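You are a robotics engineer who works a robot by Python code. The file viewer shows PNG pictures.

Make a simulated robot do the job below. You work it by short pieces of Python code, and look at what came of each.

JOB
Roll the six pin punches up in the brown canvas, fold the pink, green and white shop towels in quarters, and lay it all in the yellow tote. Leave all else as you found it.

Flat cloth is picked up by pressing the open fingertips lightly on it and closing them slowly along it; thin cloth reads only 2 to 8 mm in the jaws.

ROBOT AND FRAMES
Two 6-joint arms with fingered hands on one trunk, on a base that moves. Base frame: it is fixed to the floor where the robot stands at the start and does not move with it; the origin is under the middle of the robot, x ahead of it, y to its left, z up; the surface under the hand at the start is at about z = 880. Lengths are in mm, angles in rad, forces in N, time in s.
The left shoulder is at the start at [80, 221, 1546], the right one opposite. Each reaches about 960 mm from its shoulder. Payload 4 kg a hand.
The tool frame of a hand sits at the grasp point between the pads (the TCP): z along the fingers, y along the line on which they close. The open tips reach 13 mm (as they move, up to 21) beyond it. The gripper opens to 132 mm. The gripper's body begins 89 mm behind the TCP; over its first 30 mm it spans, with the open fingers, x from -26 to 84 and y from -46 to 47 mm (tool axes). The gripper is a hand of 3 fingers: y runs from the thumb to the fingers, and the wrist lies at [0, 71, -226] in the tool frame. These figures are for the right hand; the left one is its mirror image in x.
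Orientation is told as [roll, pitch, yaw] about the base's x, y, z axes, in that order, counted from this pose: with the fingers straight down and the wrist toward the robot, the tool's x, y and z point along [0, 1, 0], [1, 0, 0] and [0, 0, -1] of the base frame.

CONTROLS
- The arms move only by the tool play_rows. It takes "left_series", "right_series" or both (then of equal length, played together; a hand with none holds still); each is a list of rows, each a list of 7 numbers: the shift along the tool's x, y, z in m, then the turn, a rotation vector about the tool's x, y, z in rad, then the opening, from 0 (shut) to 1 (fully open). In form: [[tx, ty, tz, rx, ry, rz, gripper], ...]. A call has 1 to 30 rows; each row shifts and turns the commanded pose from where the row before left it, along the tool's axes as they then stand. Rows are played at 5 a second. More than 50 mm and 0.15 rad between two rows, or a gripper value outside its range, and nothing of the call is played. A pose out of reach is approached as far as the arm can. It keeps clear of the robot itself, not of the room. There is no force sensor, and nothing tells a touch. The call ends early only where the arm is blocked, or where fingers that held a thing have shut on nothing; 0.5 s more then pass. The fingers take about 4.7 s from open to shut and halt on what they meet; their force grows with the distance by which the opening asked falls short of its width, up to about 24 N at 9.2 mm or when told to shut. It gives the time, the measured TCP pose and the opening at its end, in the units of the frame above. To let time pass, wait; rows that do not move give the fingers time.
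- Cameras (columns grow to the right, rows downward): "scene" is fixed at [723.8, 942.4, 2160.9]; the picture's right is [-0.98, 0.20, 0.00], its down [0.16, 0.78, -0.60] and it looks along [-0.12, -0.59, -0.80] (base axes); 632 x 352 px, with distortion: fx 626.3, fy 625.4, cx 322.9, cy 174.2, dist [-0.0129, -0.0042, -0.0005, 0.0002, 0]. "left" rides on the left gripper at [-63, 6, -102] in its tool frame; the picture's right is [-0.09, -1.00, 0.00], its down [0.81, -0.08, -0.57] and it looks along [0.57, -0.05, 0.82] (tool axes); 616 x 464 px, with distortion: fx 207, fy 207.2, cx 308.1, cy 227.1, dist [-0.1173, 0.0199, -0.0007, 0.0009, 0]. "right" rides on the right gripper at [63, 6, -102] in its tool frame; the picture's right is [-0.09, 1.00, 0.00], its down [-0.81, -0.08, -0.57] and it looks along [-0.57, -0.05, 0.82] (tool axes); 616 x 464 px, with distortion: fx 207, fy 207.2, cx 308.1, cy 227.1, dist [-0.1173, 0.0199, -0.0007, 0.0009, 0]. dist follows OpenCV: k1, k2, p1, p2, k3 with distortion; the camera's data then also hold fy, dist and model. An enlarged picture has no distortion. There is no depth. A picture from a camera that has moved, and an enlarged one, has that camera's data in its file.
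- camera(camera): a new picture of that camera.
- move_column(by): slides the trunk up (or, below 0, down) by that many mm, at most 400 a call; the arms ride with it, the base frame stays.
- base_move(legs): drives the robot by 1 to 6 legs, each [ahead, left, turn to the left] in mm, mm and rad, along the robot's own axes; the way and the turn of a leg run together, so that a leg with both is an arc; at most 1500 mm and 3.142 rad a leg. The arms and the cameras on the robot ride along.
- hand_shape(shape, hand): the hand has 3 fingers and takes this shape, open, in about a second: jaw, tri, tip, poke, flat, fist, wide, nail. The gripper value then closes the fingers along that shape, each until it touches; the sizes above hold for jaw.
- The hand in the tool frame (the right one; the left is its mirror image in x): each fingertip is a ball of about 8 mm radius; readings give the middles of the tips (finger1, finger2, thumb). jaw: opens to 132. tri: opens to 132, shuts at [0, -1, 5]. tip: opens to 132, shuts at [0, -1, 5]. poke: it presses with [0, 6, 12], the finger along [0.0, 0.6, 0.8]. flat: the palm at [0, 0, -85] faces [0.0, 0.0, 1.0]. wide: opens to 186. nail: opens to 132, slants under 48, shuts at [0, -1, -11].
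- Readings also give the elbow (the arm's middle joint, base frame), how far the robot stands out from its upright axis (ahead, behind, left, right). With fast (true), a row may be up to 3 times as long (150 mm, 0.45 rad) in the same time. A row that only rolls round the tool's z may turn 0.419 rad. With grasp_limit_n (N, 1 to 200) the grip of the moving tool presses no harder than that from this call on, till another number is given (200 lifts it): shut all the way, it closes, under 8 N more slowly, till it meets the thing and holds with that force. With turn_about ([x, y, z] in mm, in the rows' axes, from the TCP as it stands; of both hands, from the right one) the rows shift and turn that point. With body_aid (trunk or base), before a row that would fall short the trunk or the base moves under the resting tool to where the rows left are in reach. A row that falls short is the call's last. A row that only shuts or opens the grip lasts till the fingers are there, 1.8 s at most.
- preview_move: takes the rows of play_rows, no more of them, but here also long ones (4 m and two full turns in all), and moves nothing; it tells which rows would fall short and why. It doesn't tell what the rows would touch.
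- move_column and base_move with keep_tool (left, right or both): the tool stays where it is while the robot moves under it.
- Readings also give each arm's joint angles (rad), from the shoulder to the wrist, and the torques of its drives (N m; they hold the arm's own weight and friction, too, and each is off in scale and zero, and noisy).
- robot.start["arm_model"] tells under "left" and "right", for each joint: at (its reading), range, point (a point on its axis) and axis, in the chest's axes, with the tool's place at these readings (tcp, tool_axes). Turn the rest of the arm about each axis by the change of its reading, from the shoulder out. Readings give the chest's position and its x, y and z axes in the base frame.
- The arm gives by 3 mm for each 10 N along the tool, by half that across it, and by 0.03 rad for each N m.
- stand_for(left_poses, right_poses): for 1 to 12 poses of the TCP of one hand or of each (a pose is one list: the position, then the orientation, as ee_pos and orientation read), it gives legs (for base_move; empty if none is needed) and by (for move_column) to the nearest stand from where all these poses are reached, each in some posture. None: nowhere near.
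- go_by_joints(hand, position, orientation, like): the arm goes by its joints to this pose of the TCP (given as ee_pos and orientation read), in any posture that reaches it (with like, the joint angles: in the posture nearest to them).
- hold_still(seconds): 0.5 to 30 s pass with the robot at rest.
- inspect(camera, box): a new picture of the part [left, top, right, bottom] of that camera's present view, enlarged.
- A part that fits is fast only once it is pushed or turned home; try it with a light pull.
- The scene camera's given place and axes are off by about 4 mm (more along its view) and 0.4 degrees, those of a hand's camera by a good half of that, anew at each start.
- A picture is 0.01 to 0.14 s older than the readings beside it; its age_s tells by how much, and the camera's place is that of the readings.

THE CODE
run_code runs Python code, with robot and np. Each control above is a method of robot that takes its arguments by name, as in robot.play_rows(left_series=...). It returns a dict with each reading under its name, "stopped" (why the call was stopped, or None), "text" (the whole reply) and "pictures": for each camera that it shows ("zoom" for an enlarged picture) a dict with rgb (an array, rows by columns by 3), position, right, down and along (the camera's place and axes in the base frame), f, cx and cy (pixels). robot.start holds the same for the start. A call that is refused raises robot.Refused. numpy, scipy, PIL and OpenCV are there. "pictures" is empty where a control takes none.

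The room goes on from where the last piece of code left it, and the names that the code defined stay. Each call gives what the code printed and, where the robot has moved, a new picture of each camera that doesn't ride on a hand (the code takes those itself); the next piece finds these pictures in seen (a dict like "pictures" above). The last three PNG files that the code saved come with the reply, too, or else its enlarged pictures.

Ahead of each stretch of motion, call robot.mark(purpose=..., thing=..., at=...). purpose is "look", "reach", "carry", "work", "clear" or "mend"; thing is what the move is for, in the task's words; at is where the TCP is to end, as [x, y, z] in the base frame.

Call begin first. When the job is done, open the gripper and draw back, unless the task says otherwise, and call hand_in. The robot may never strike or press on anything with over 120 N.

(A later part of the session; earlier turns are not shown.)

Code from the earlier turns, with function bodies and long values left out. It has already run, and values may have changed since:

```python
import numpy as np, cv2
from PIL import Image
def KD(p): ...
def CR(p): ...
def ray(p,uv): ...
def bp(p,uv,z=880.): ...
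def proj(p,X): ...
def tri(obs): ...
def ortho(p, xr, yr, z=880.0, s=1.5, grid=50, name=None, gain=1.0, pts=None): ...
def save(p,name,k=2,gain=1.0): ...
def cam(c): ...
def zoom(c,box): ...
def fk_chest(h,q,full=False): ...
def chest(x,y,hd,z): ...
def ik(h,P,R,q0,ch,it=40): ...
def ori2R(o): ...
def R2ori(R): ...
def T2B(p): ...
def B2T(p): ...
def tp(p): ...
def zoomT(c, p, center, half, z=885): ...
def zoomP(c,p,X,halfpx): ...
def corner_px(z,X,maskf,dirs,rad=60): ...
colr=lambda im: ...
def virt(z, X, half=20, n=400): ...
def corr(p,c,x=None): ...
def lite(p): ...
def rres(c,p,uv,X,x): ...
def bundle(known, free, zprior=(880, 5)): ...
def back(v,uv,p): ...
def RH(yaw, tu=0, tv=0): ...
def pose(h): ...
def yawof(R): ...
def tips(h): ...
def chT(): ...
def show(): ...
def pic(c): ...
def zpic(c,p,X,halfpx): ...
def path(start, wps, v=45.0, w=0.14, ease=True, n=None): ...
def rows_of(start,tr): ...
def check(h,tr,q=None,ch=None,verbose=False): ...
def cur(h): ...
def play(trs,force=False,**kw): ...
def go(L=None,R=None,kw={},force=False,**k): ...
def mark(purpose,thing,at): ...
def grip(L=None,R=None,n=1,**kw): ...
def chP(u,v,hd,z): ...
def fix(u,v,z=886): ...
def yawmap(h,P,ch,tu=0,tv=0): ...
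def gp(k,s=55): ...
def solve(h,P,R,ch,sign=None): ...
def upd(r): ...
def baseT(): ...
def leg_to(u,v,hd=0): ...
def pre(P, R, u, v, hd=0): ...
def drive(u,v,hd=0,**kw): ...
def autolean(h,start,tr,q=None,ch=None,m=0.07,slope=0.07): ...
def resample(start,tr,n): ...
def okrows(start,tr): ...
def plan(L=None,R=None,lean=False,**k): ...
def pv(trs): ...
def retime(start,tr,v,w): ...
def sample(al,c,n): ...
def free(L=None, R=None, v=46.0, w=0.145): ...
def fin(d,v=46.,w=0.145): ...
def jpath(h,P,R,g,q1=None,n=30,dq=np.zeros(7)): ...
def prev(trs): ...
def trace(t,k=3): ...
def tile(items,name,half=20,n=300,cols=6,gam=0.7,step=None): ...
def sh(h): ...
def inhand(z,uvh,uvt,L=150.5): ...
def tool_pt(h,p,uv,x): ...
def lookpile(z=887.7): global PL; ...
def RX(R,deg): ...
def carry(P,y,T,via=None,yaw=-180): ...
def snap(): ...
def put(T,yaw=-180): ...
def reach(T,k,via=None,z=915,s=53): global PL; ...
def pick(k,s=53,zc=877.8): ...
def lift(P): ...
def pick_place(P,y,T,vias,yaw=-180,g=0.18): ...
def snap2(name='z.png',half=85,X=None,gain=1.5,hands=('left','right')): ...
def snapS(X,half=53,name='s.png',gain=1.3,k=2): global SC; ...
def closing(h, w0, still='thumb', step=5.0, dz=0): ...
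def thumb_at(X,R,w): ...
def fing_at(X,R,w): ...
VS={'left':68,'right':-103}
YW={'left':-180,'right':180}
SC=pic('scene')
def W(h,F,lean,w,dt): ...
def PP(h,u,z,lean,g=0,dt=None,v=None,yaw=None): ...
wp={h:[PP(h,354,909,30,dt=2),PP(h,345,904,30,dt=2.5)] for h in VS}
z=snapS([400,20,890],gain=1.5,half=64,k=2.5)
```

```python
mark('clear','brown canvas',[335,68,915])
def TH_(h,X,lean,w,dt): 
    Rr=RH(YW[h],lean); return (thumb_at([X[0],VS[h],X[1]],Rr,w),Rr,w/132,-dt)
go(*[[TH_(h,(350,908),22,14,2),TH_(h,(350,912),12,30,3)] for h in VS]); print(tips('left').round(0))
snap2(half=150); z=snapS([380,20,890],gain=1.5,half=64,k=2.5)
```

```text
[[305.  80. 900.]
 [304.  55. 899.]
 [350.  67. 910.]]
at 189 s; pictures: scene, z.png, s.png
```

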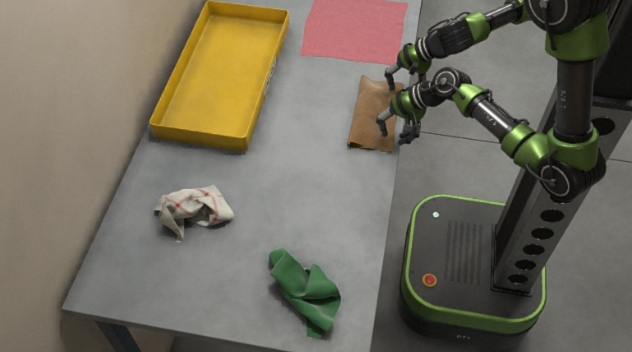

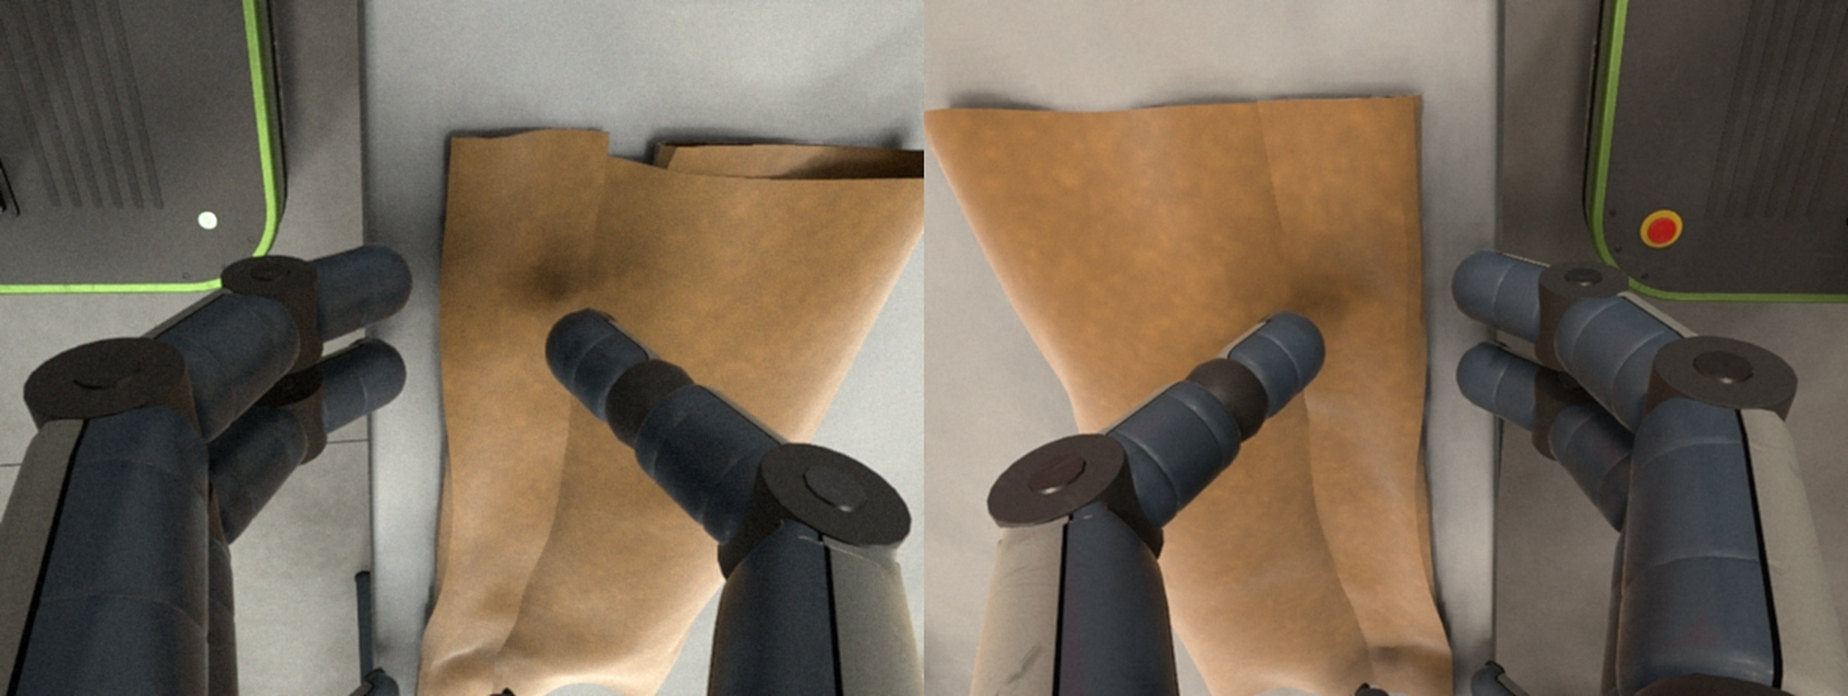

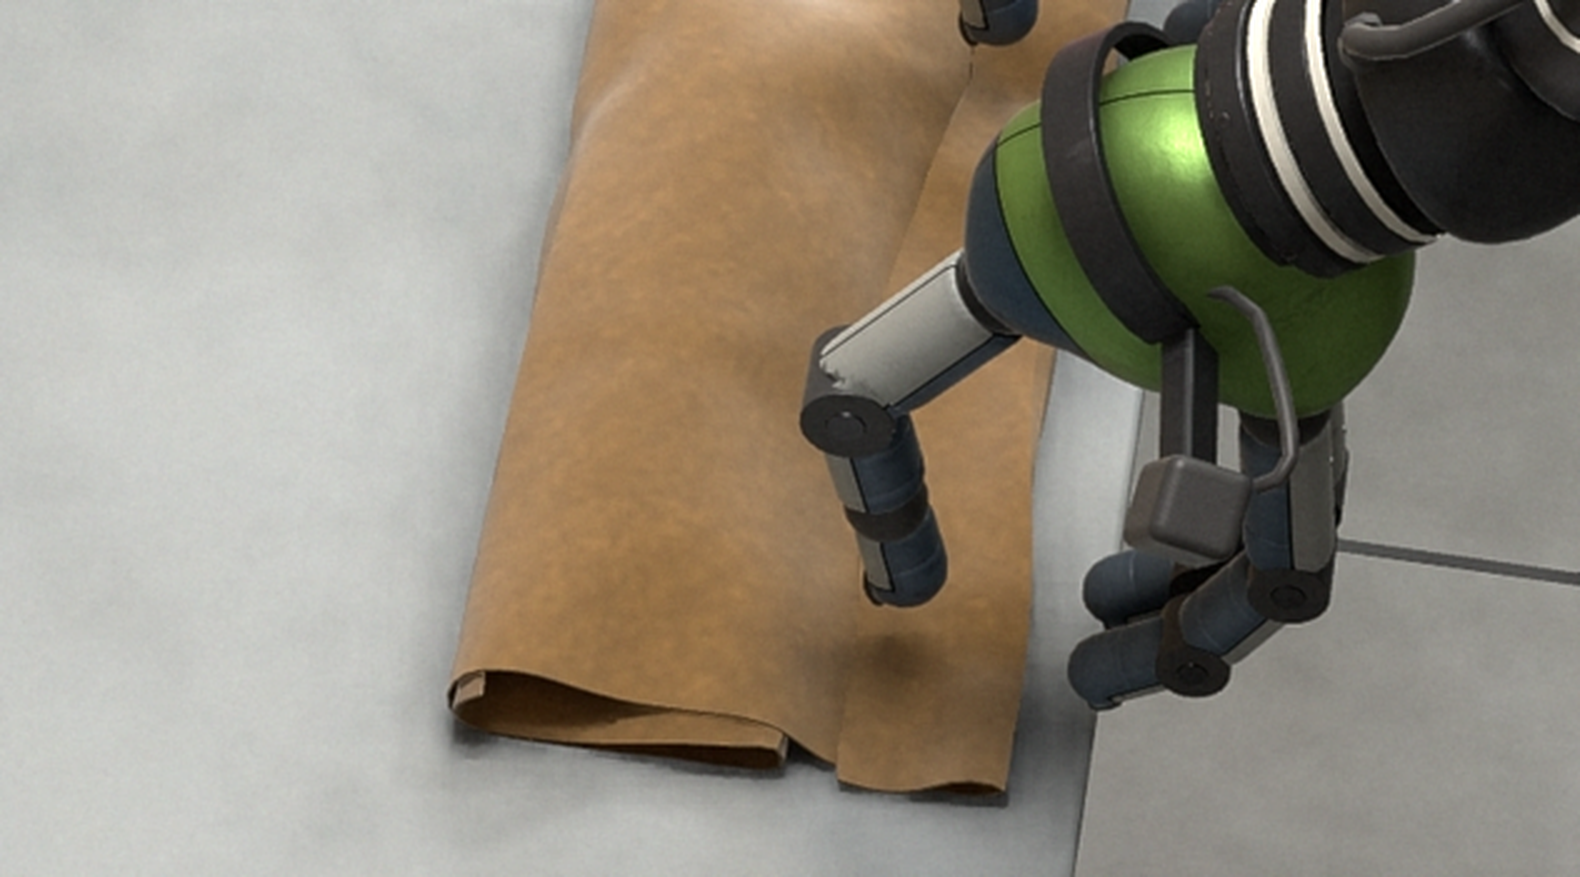

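```python
mark('work','brown canvas',TH_('left',(305,889.5),25,46,1)[0])
go(*[[TH_(h,(351,905),24,46,3),TH_(h,(349,890.3),25,46,2.5)] for h in VS]); print(tips('left').round(0),tips('right').round(0))
go(*[[TH_(h,(330,890),25,46,2.5),TH_(h,(304,888.5),25,46,3.5),TH_(h,(296,893),25,46,1.2)] for h in VS]); print(tips('left').round(0))
snap2(half=150); z=snapS([360,20,890],gain=1.5,half=64,k=2.5)
```

```text
[[293.  79. 861.]
 [294.  55. 862.]
 [351.  67. 890.]] [[ 294. -115.  861.]
 [ 294.  -90.  862.]
 [ 350. -103.  890.]]
[[240.  79. 863.]
 [241.  55. 864.]
 [296.  68. 892.]]
at 194 s; pictures: scene, z.png, s.png
```

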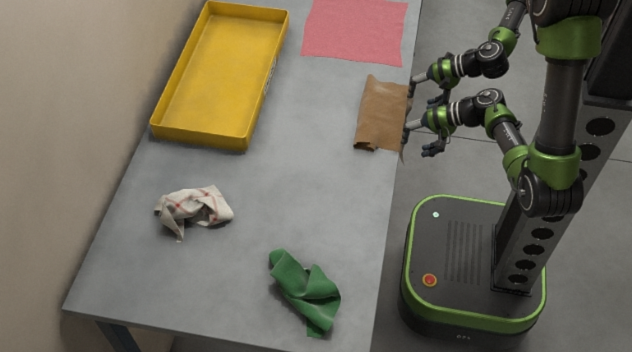

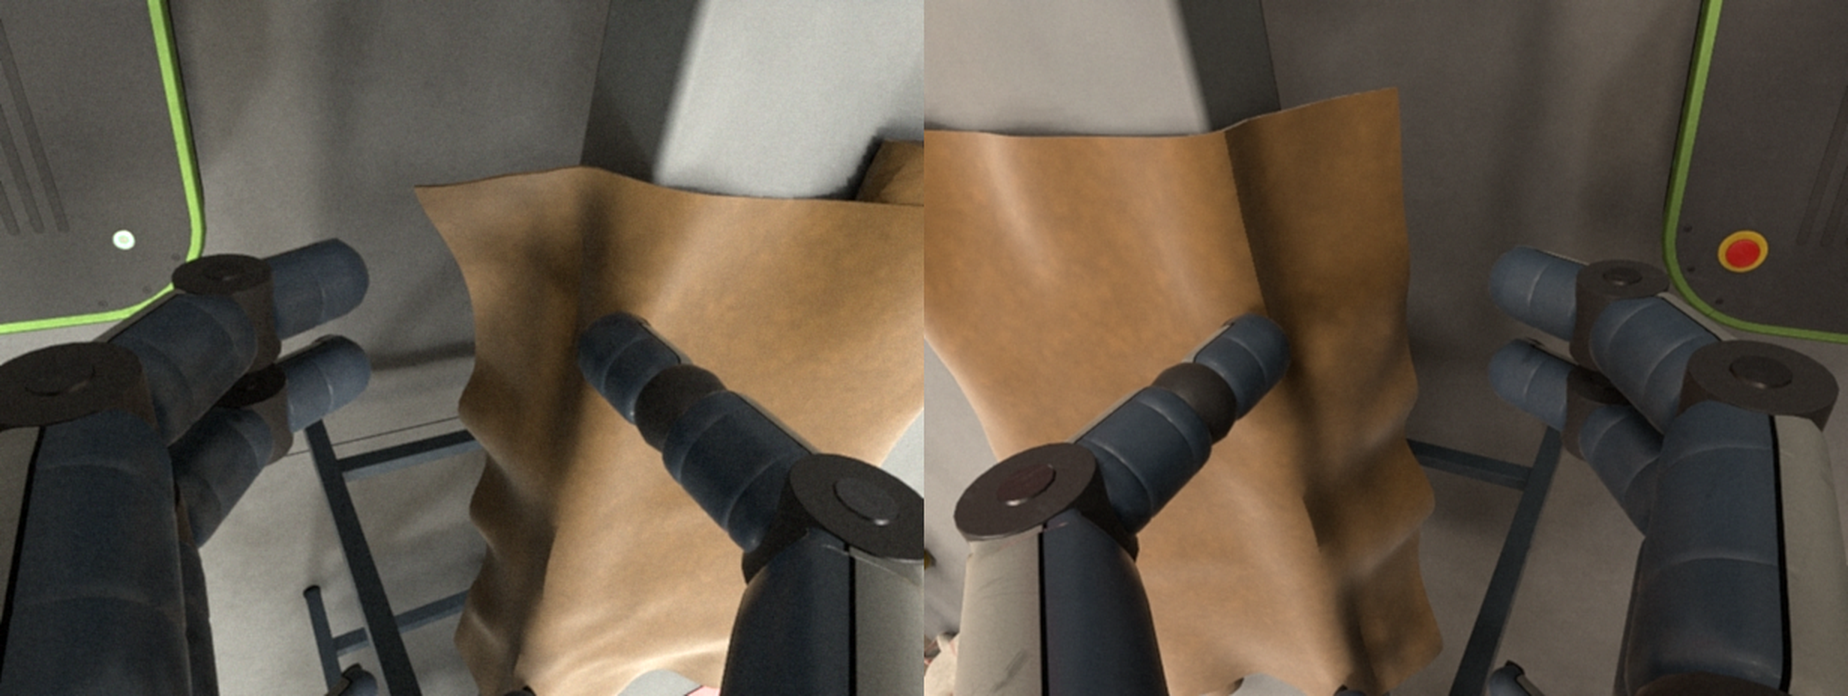

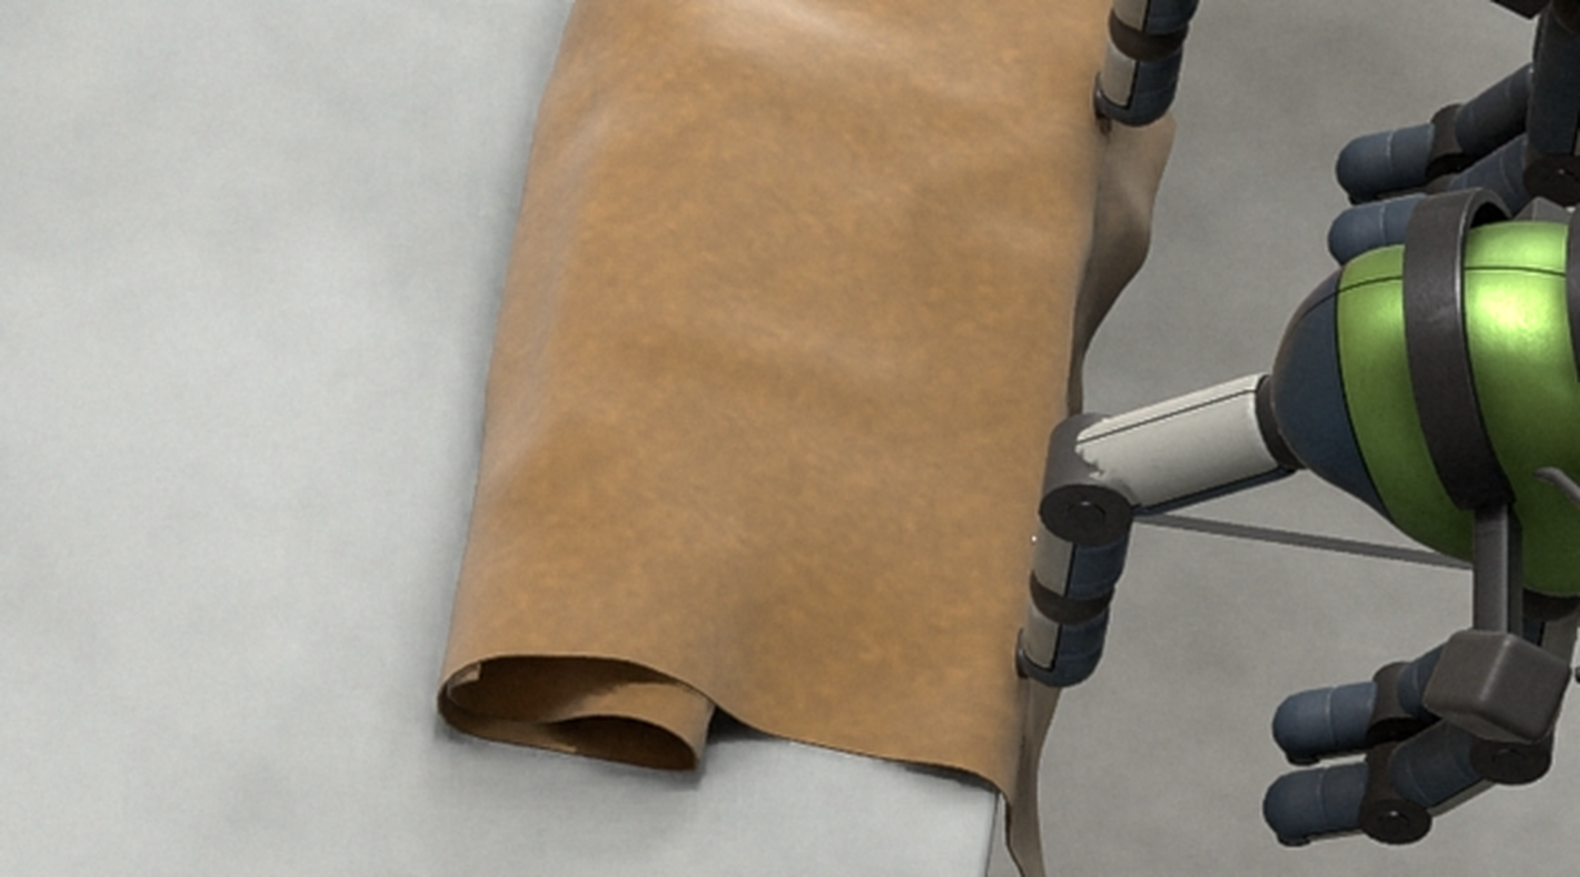

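```python
z=zpic('scene',SC,[370,-15,890],75); ortho(z,(270,480),(-180,160),z=893,s=4.5,grid=20,name='o.png',gain=1.4)
PL=pic('left'); PR=pic('right')
a=zpic('left',PL,[395,20,893],110); b=zpic('right',PR,[395,-60,893],110)
Image.fromarray(np.clip(np.hstack([a['rgb'],b['rgb']])*1.4,0,255).astype(np.uint8)).resize((1848,696),Image.LANCZOS).save('z.png')
zc=zpic('scene',SC,[395,115,890],53); save(zc,'s.png',2.5,1.8)
```

```text
at 194 s; pictures: o.png, z.png, s.png
```

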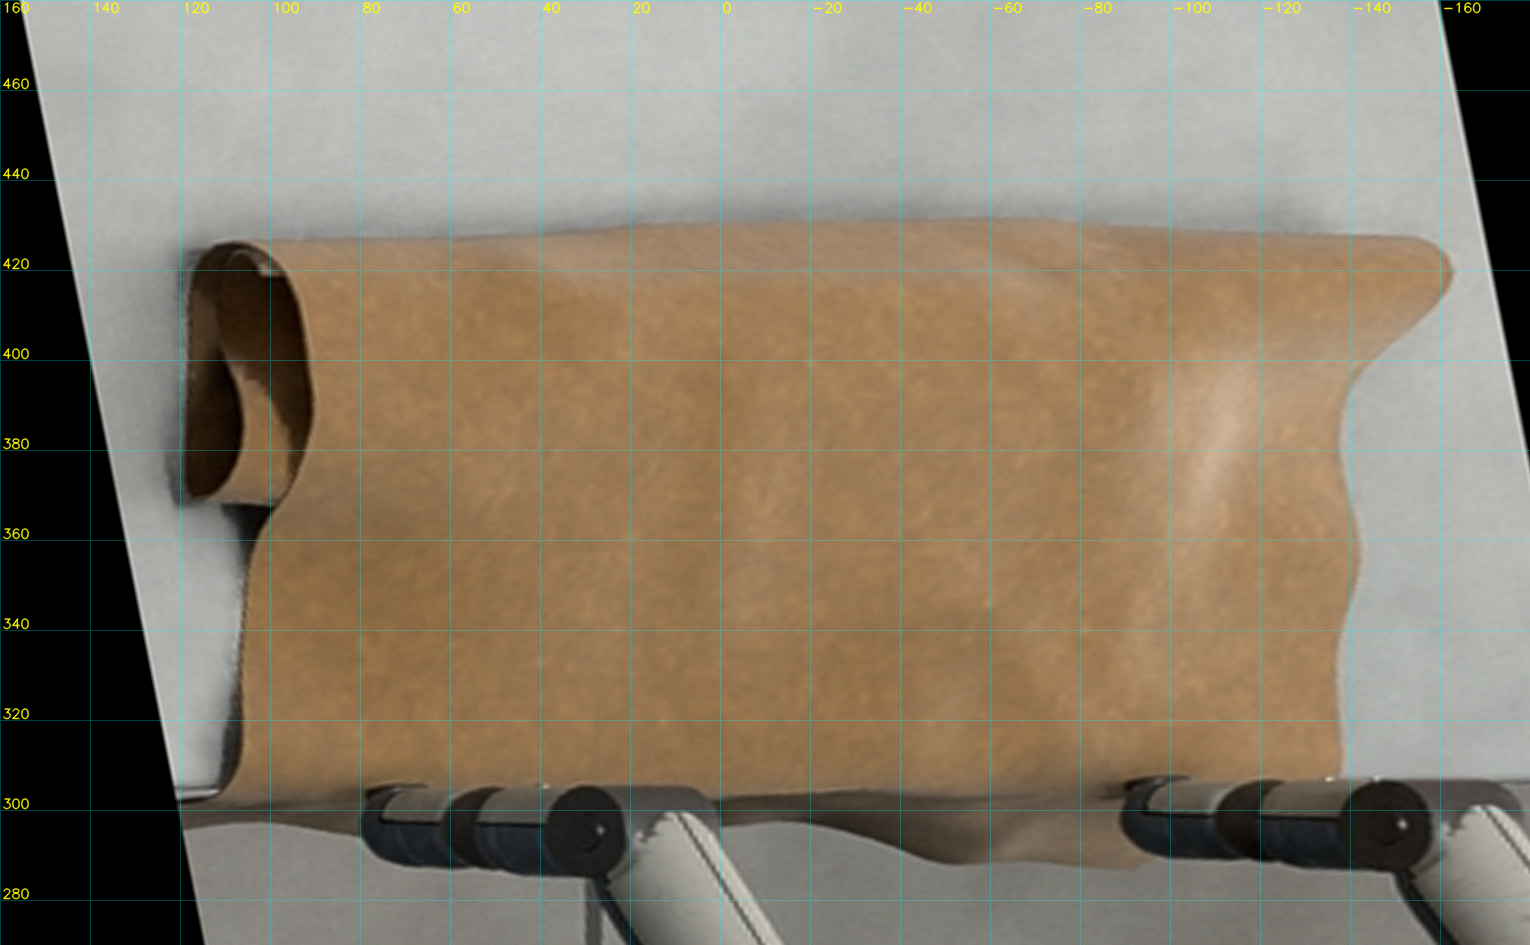

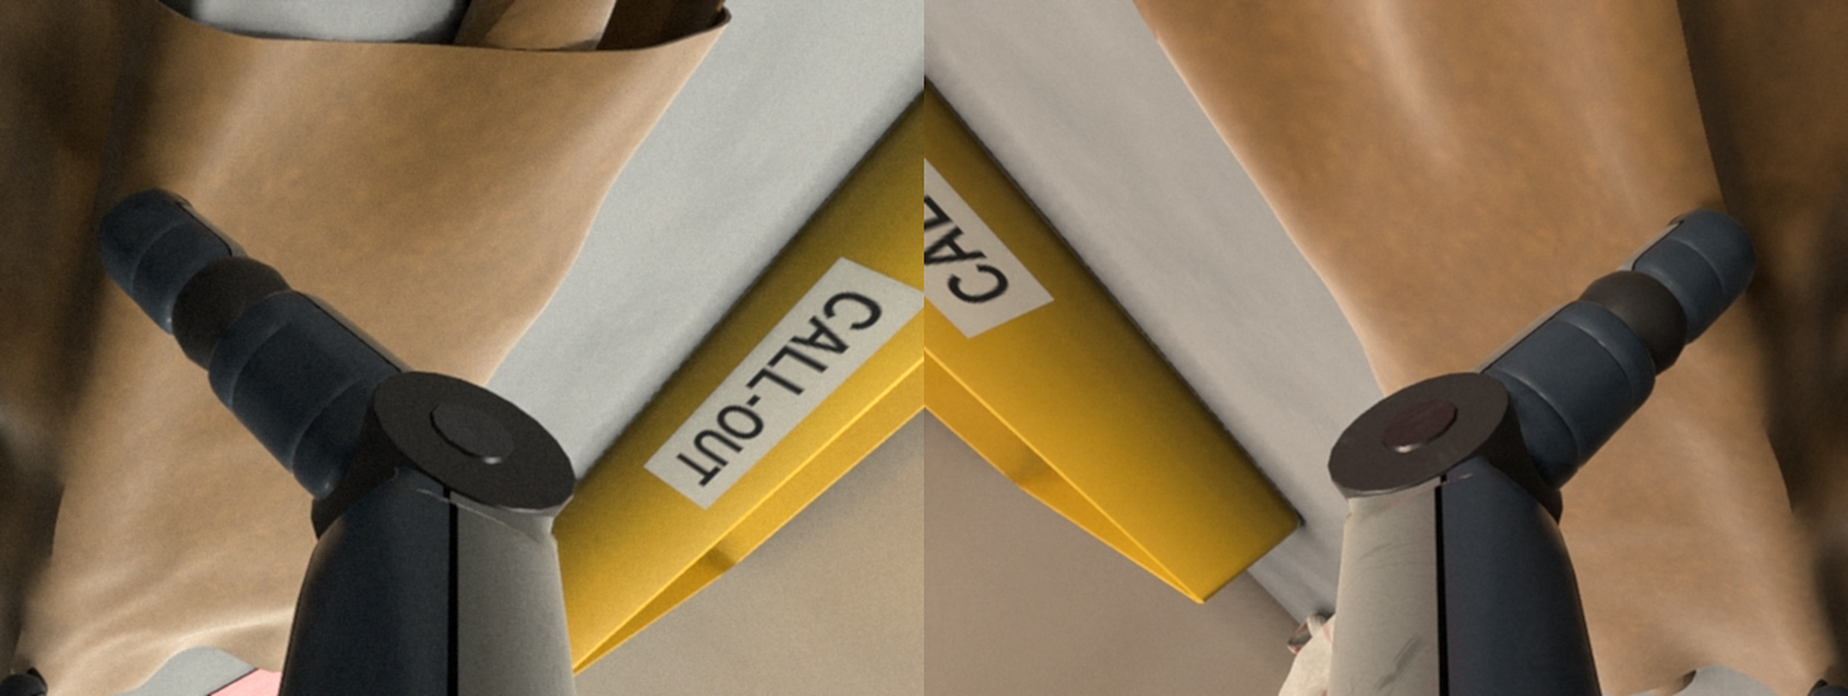

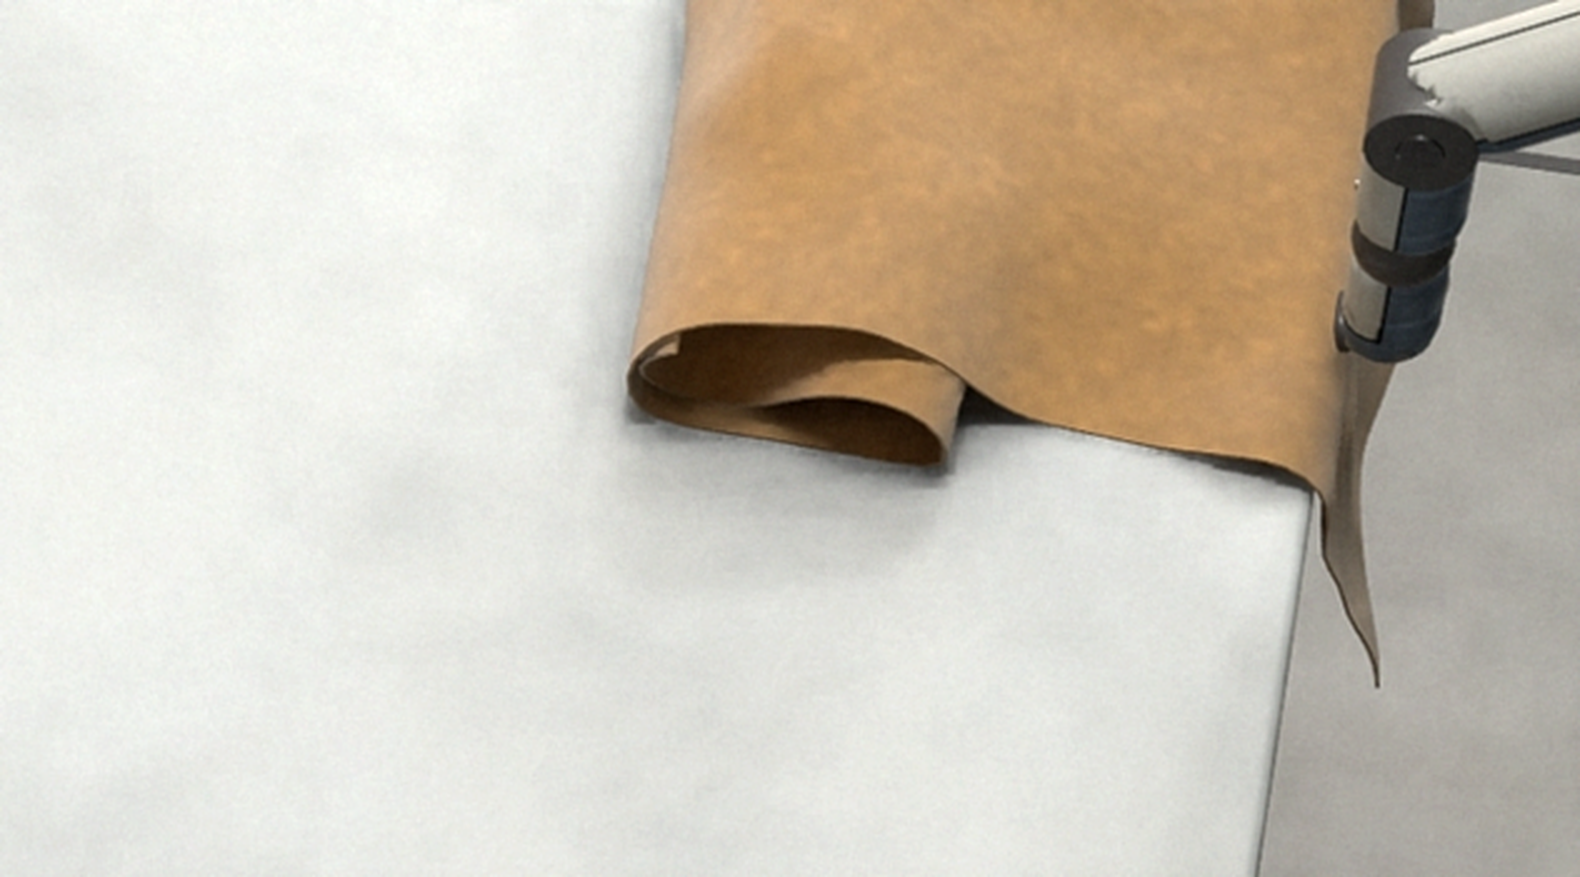

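```python
g=90/132
mark('reach','brown canvas roll',[398,-25,896.5])
PLh=cur('left')[0]; PRh=cur('right')[0]
trs=plan([(PLh+[5,10,45],RH(-180,22),0.35,30),([350,170,965],RH(-180,8),0.35),([400,250,965],RH(-180),0.35)],
         [(PRh+[5,0,45],RH(180,20),0.45,30),([360,-50,950],RH(180,6),g,25),([398,-25,935],RH(180),g,20)])
if prev(trs):
    play(trs); go(None,[([398,-25,908],None,g,15),([398,-25,897],None,g,6)]); sh('right')
    snap2(half=150,X=[398,0,895]); z=snapS([398,40,890],gain=1.5,half=60,k=2.5)
```

```text
left hand would fall short: row 7, 8, 9 (row 7: joint 6 at its end (1 is at the shoulder); short by 12.0 mm and 0.017 rad; another posture of the arm reaches the last pose; with body_aid the robot looks for a place from which the rows are in reach)
left fingertips at the last pose, as now bent (base frame): [[441.0, 102.0, 958.0], [432.0, 79.0, 958.0], [495.0, 66.0, 960.0]]
right fingertips at the last pose, as now bent (base frame): [[326.0, -174.0, 928.0], [335.0, -152.0, 928.0], [389.0, -187.
at 194 s; pictures: scene
```

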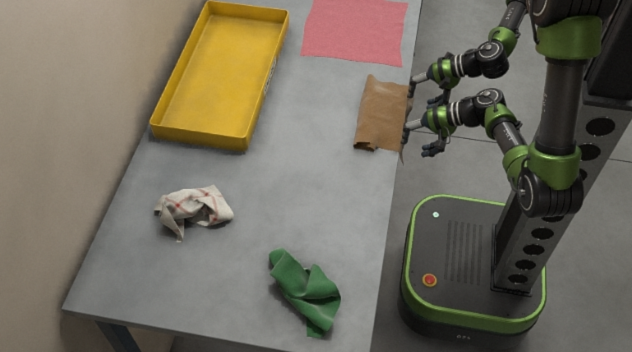

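```python
trs=plan([(PLh+[5,10,45],RH(-176,22),0.35,30),([335,160,965],RH(-162,8),0.35),([370,235,965],RH(-150),0.35)],
         [(PRh+[5,0,45],RH(180,20),0.45,30),([360,-50,950],RH(180,6),g,25),([398,-25,935],RH(180),g,20)])
if prev(trs):
    play(trs); go(None,[([398,-25,908],None,g,15),([398,-25,897],None,g,6)]); sh('right')
    snap2(half=130,X=[398,0,895]); z=snapS([398,40,890],gain=1.5,half=60,k=2.5)
```

```text
right [399.6 -24.1 895.6] cmd z 897.0 w 89.9 tips z [890.2 890.7 891.7] tq 5.45 7.21
at 199 s; pictures: scene, z.png, s.png
```

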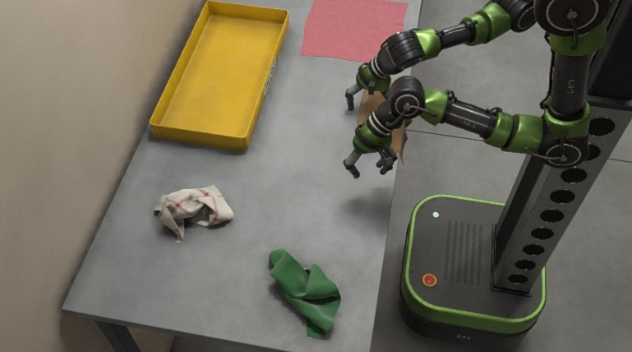

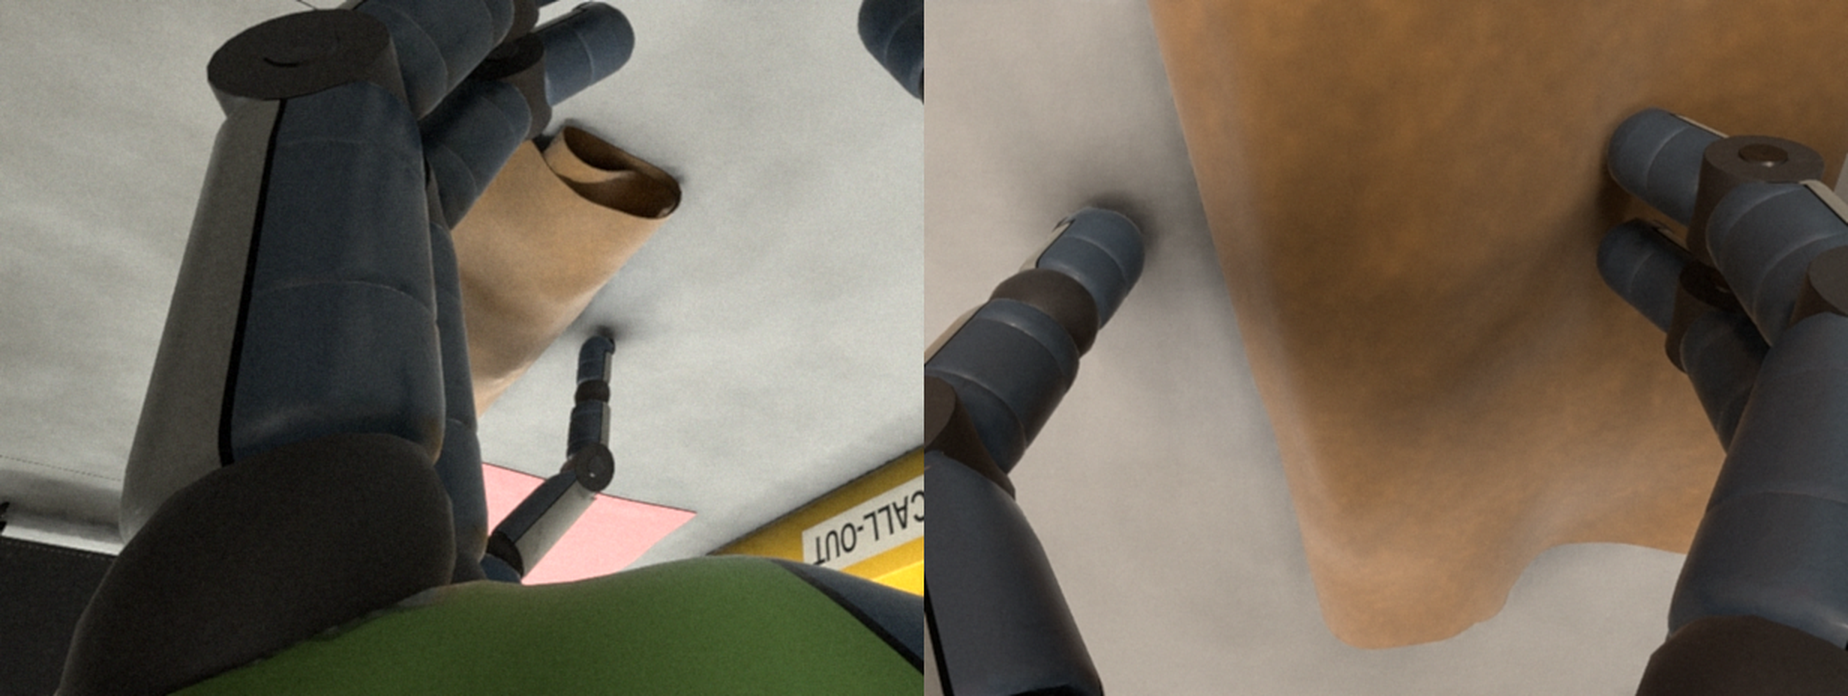

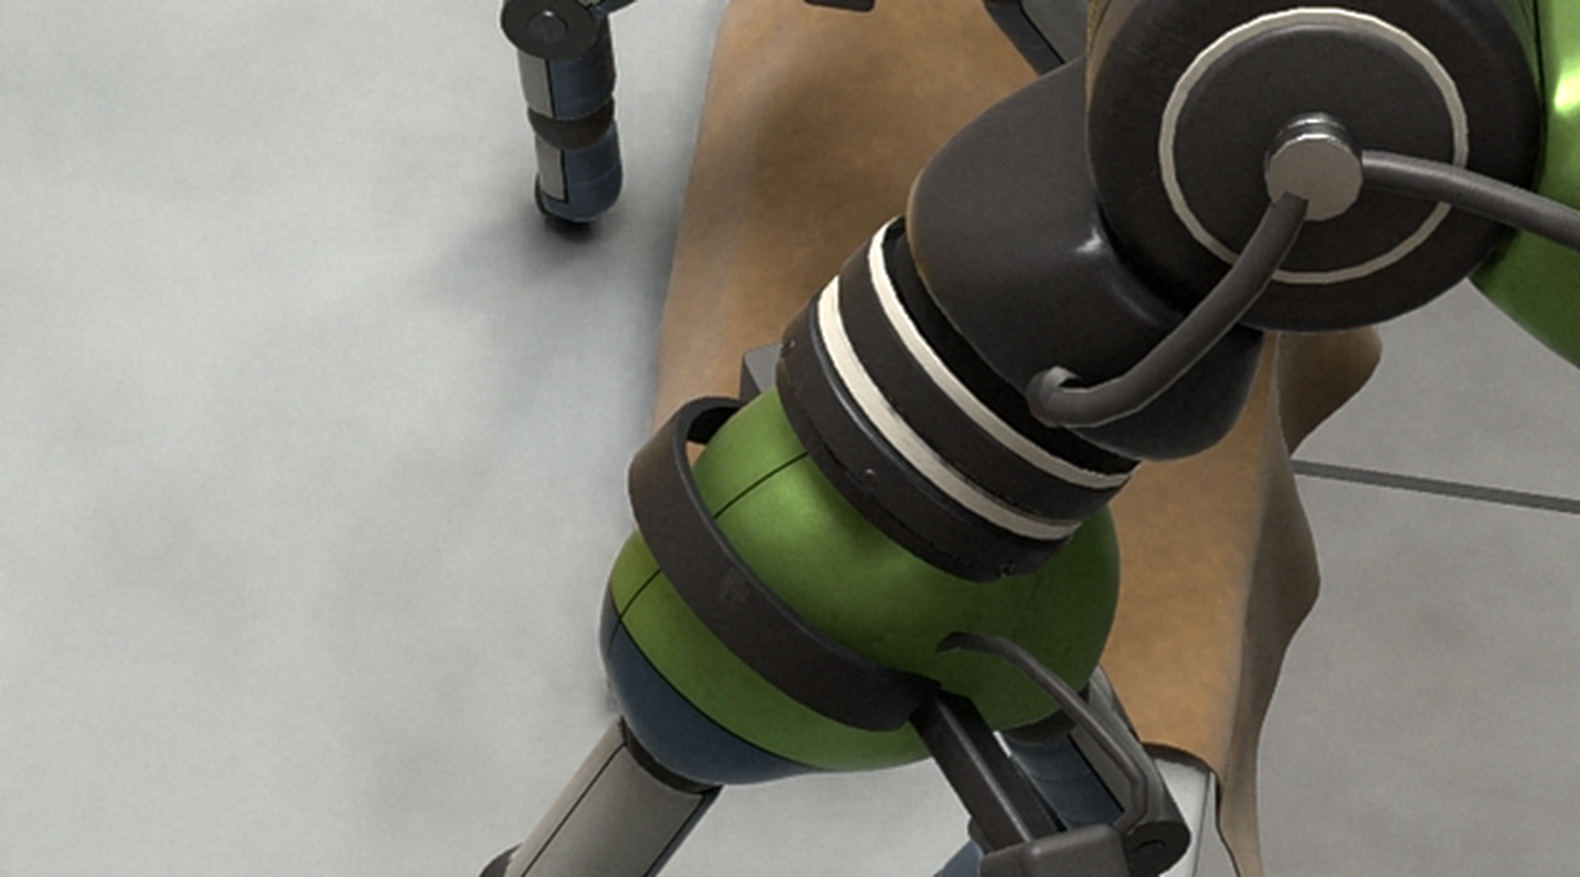

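```python
P,Rr,_=cur('right'); P=P+[1,0,0.3]
r=play({'right':[(P,Rr,w/132) for w in(85,80,75,70,65,60,55,50,45,40,35,0,0)]},grasp_limit_n=14); sh('right'); print(r['right_fingertips'])
snap2(half=130,X=[398,0,895])
```

```text
right [400.7 -24.6 897.5] cmd z 897.3 w 47.8 tips z [892.5 892.1 893.7] tq 5.07 5.71 
[[12.1, 32.3, 5.0], [-12.2, 32.9, 5.4], [0.4, -31.5, 3.8]]
at 202 s; pictures: scene, z.png
```

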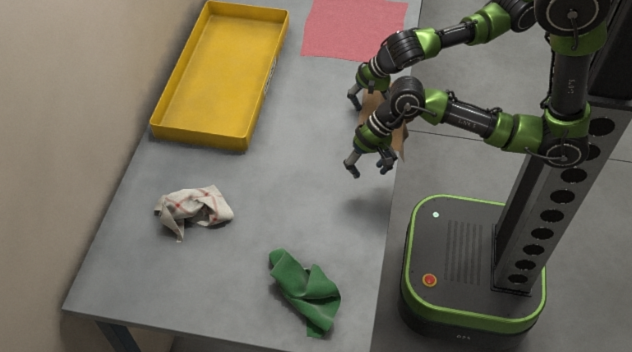

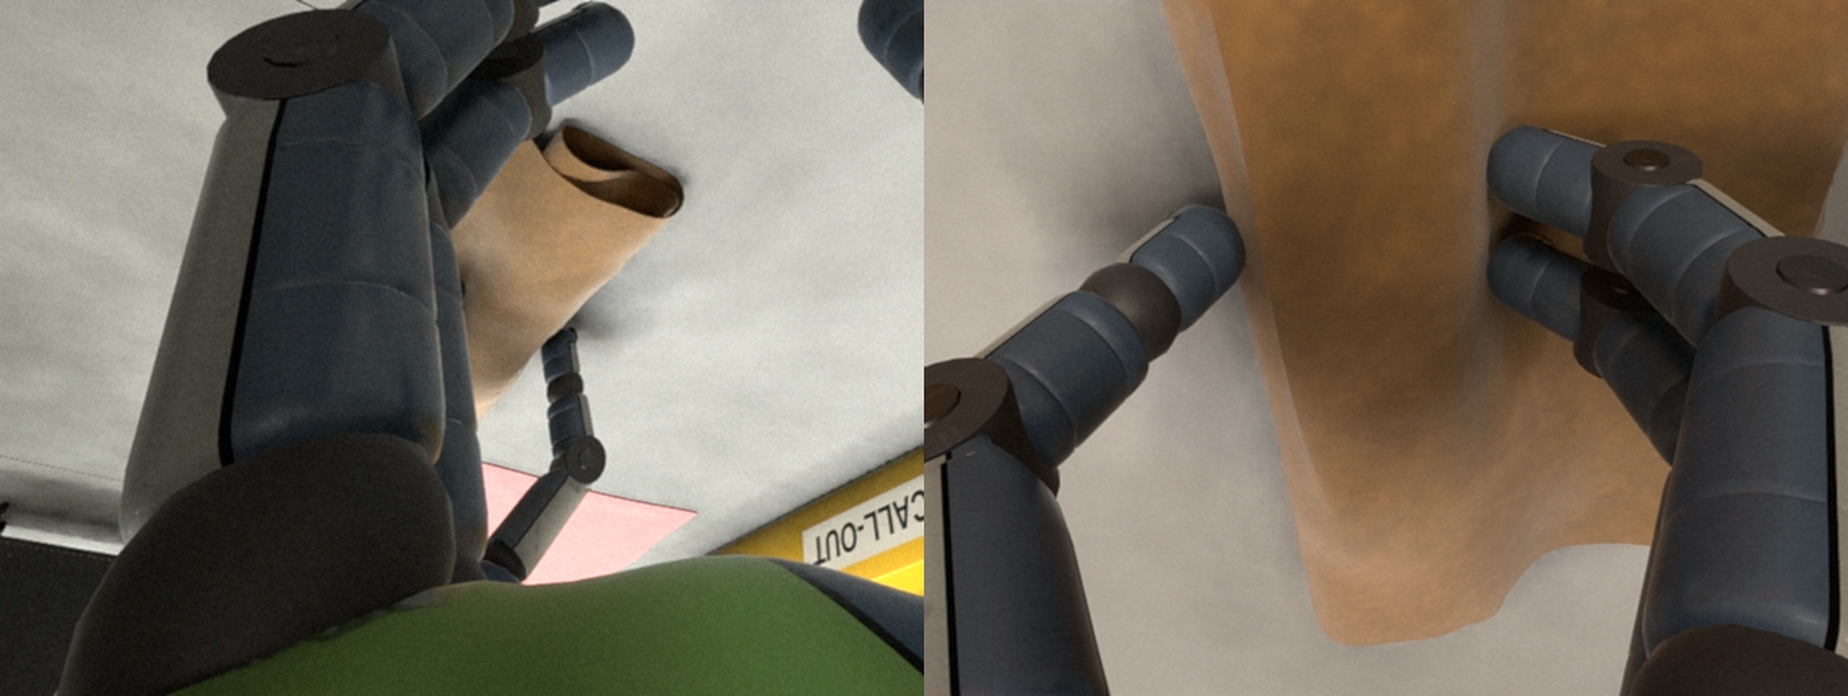

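```python
mark('work','brown canvas roll',[480,-25,905])
r=play({'right':[(P+[0,0,d],Rr,0) for d in(0,0,2,5,9,13,18)]},grasp_limit_n=20); sh('right'); print(r['right_fingertips'])
snap2(half=130,X=[398,0,905]); z=snapS([398,-20,900],gain=1.5,half=80,k=2.5)
```

```text
right [400.2 -24.2 913.9] cmd z 915.3 w 24.8 tips z [910.3 911.1 912.7] tq 6.5 7.11 
[[12.3, 16.4, 3.6], [-11.8, 15.7, 2.8], [0.0, -14.3, 1.2]]
at 206 s; pictures: scene, z.png, s.png
```

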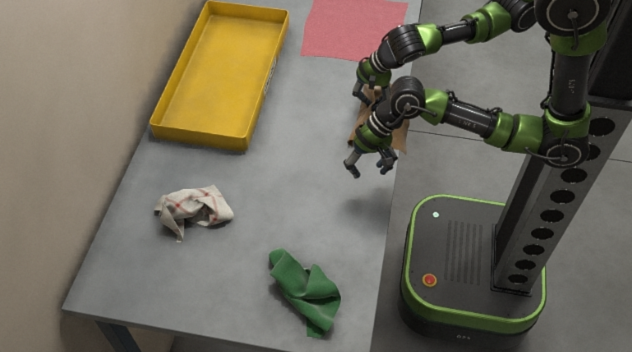

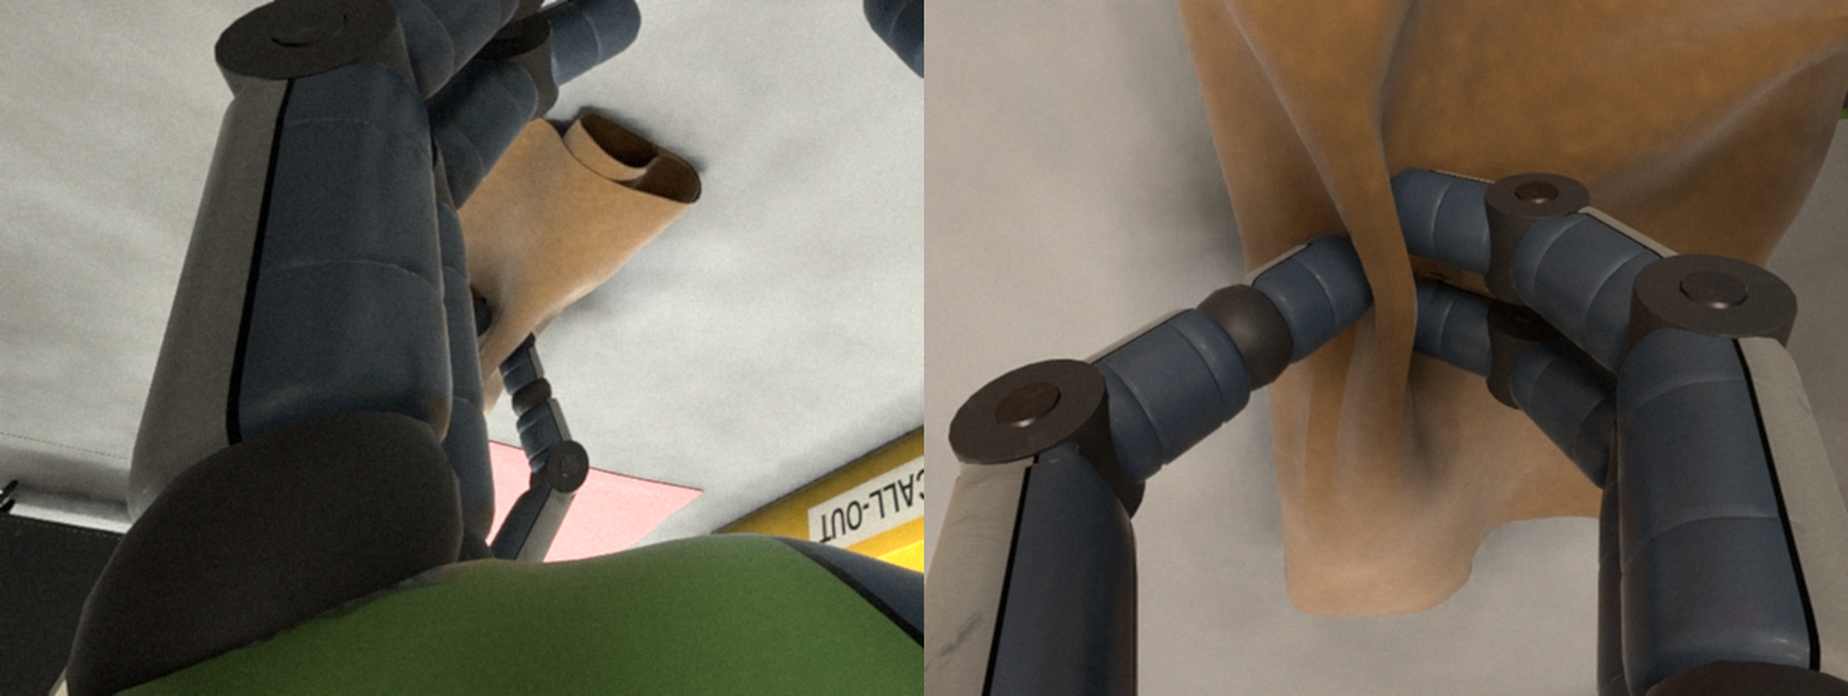

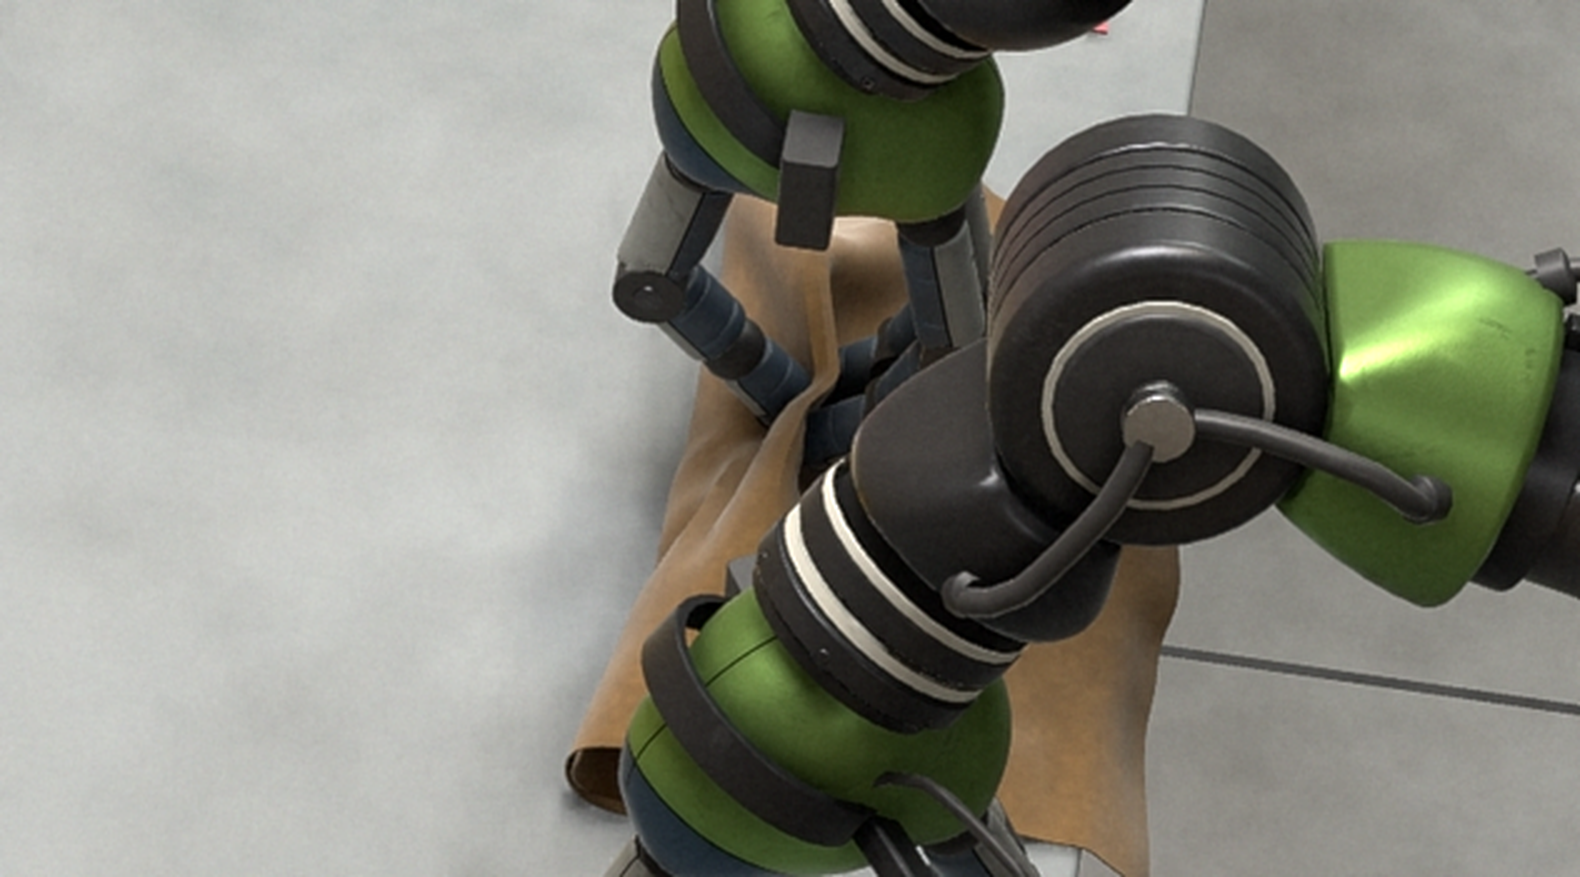

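```python
mark('work','brown canvas roll',[470,-25,906])
go(None,[([420,-25,917],RH(180,-8),0,-2.5),([447,-25,914],RH(180,-18),0,-3),([470,-25,907],RH(180,-28),0,-3)]); sh('right')
snap2(half=130,X=[440,0,900]); z=snapS([420,-20,900],gain=1.5,half=80,k=2.5)
```

```text
right [472.  -23.1 912.2] cmd z 907.0 w 7.0 tips z [914.  913.5 914.5] tq 6.91 3.12
at 208 s; pictures: scene, z.png, s.png
```

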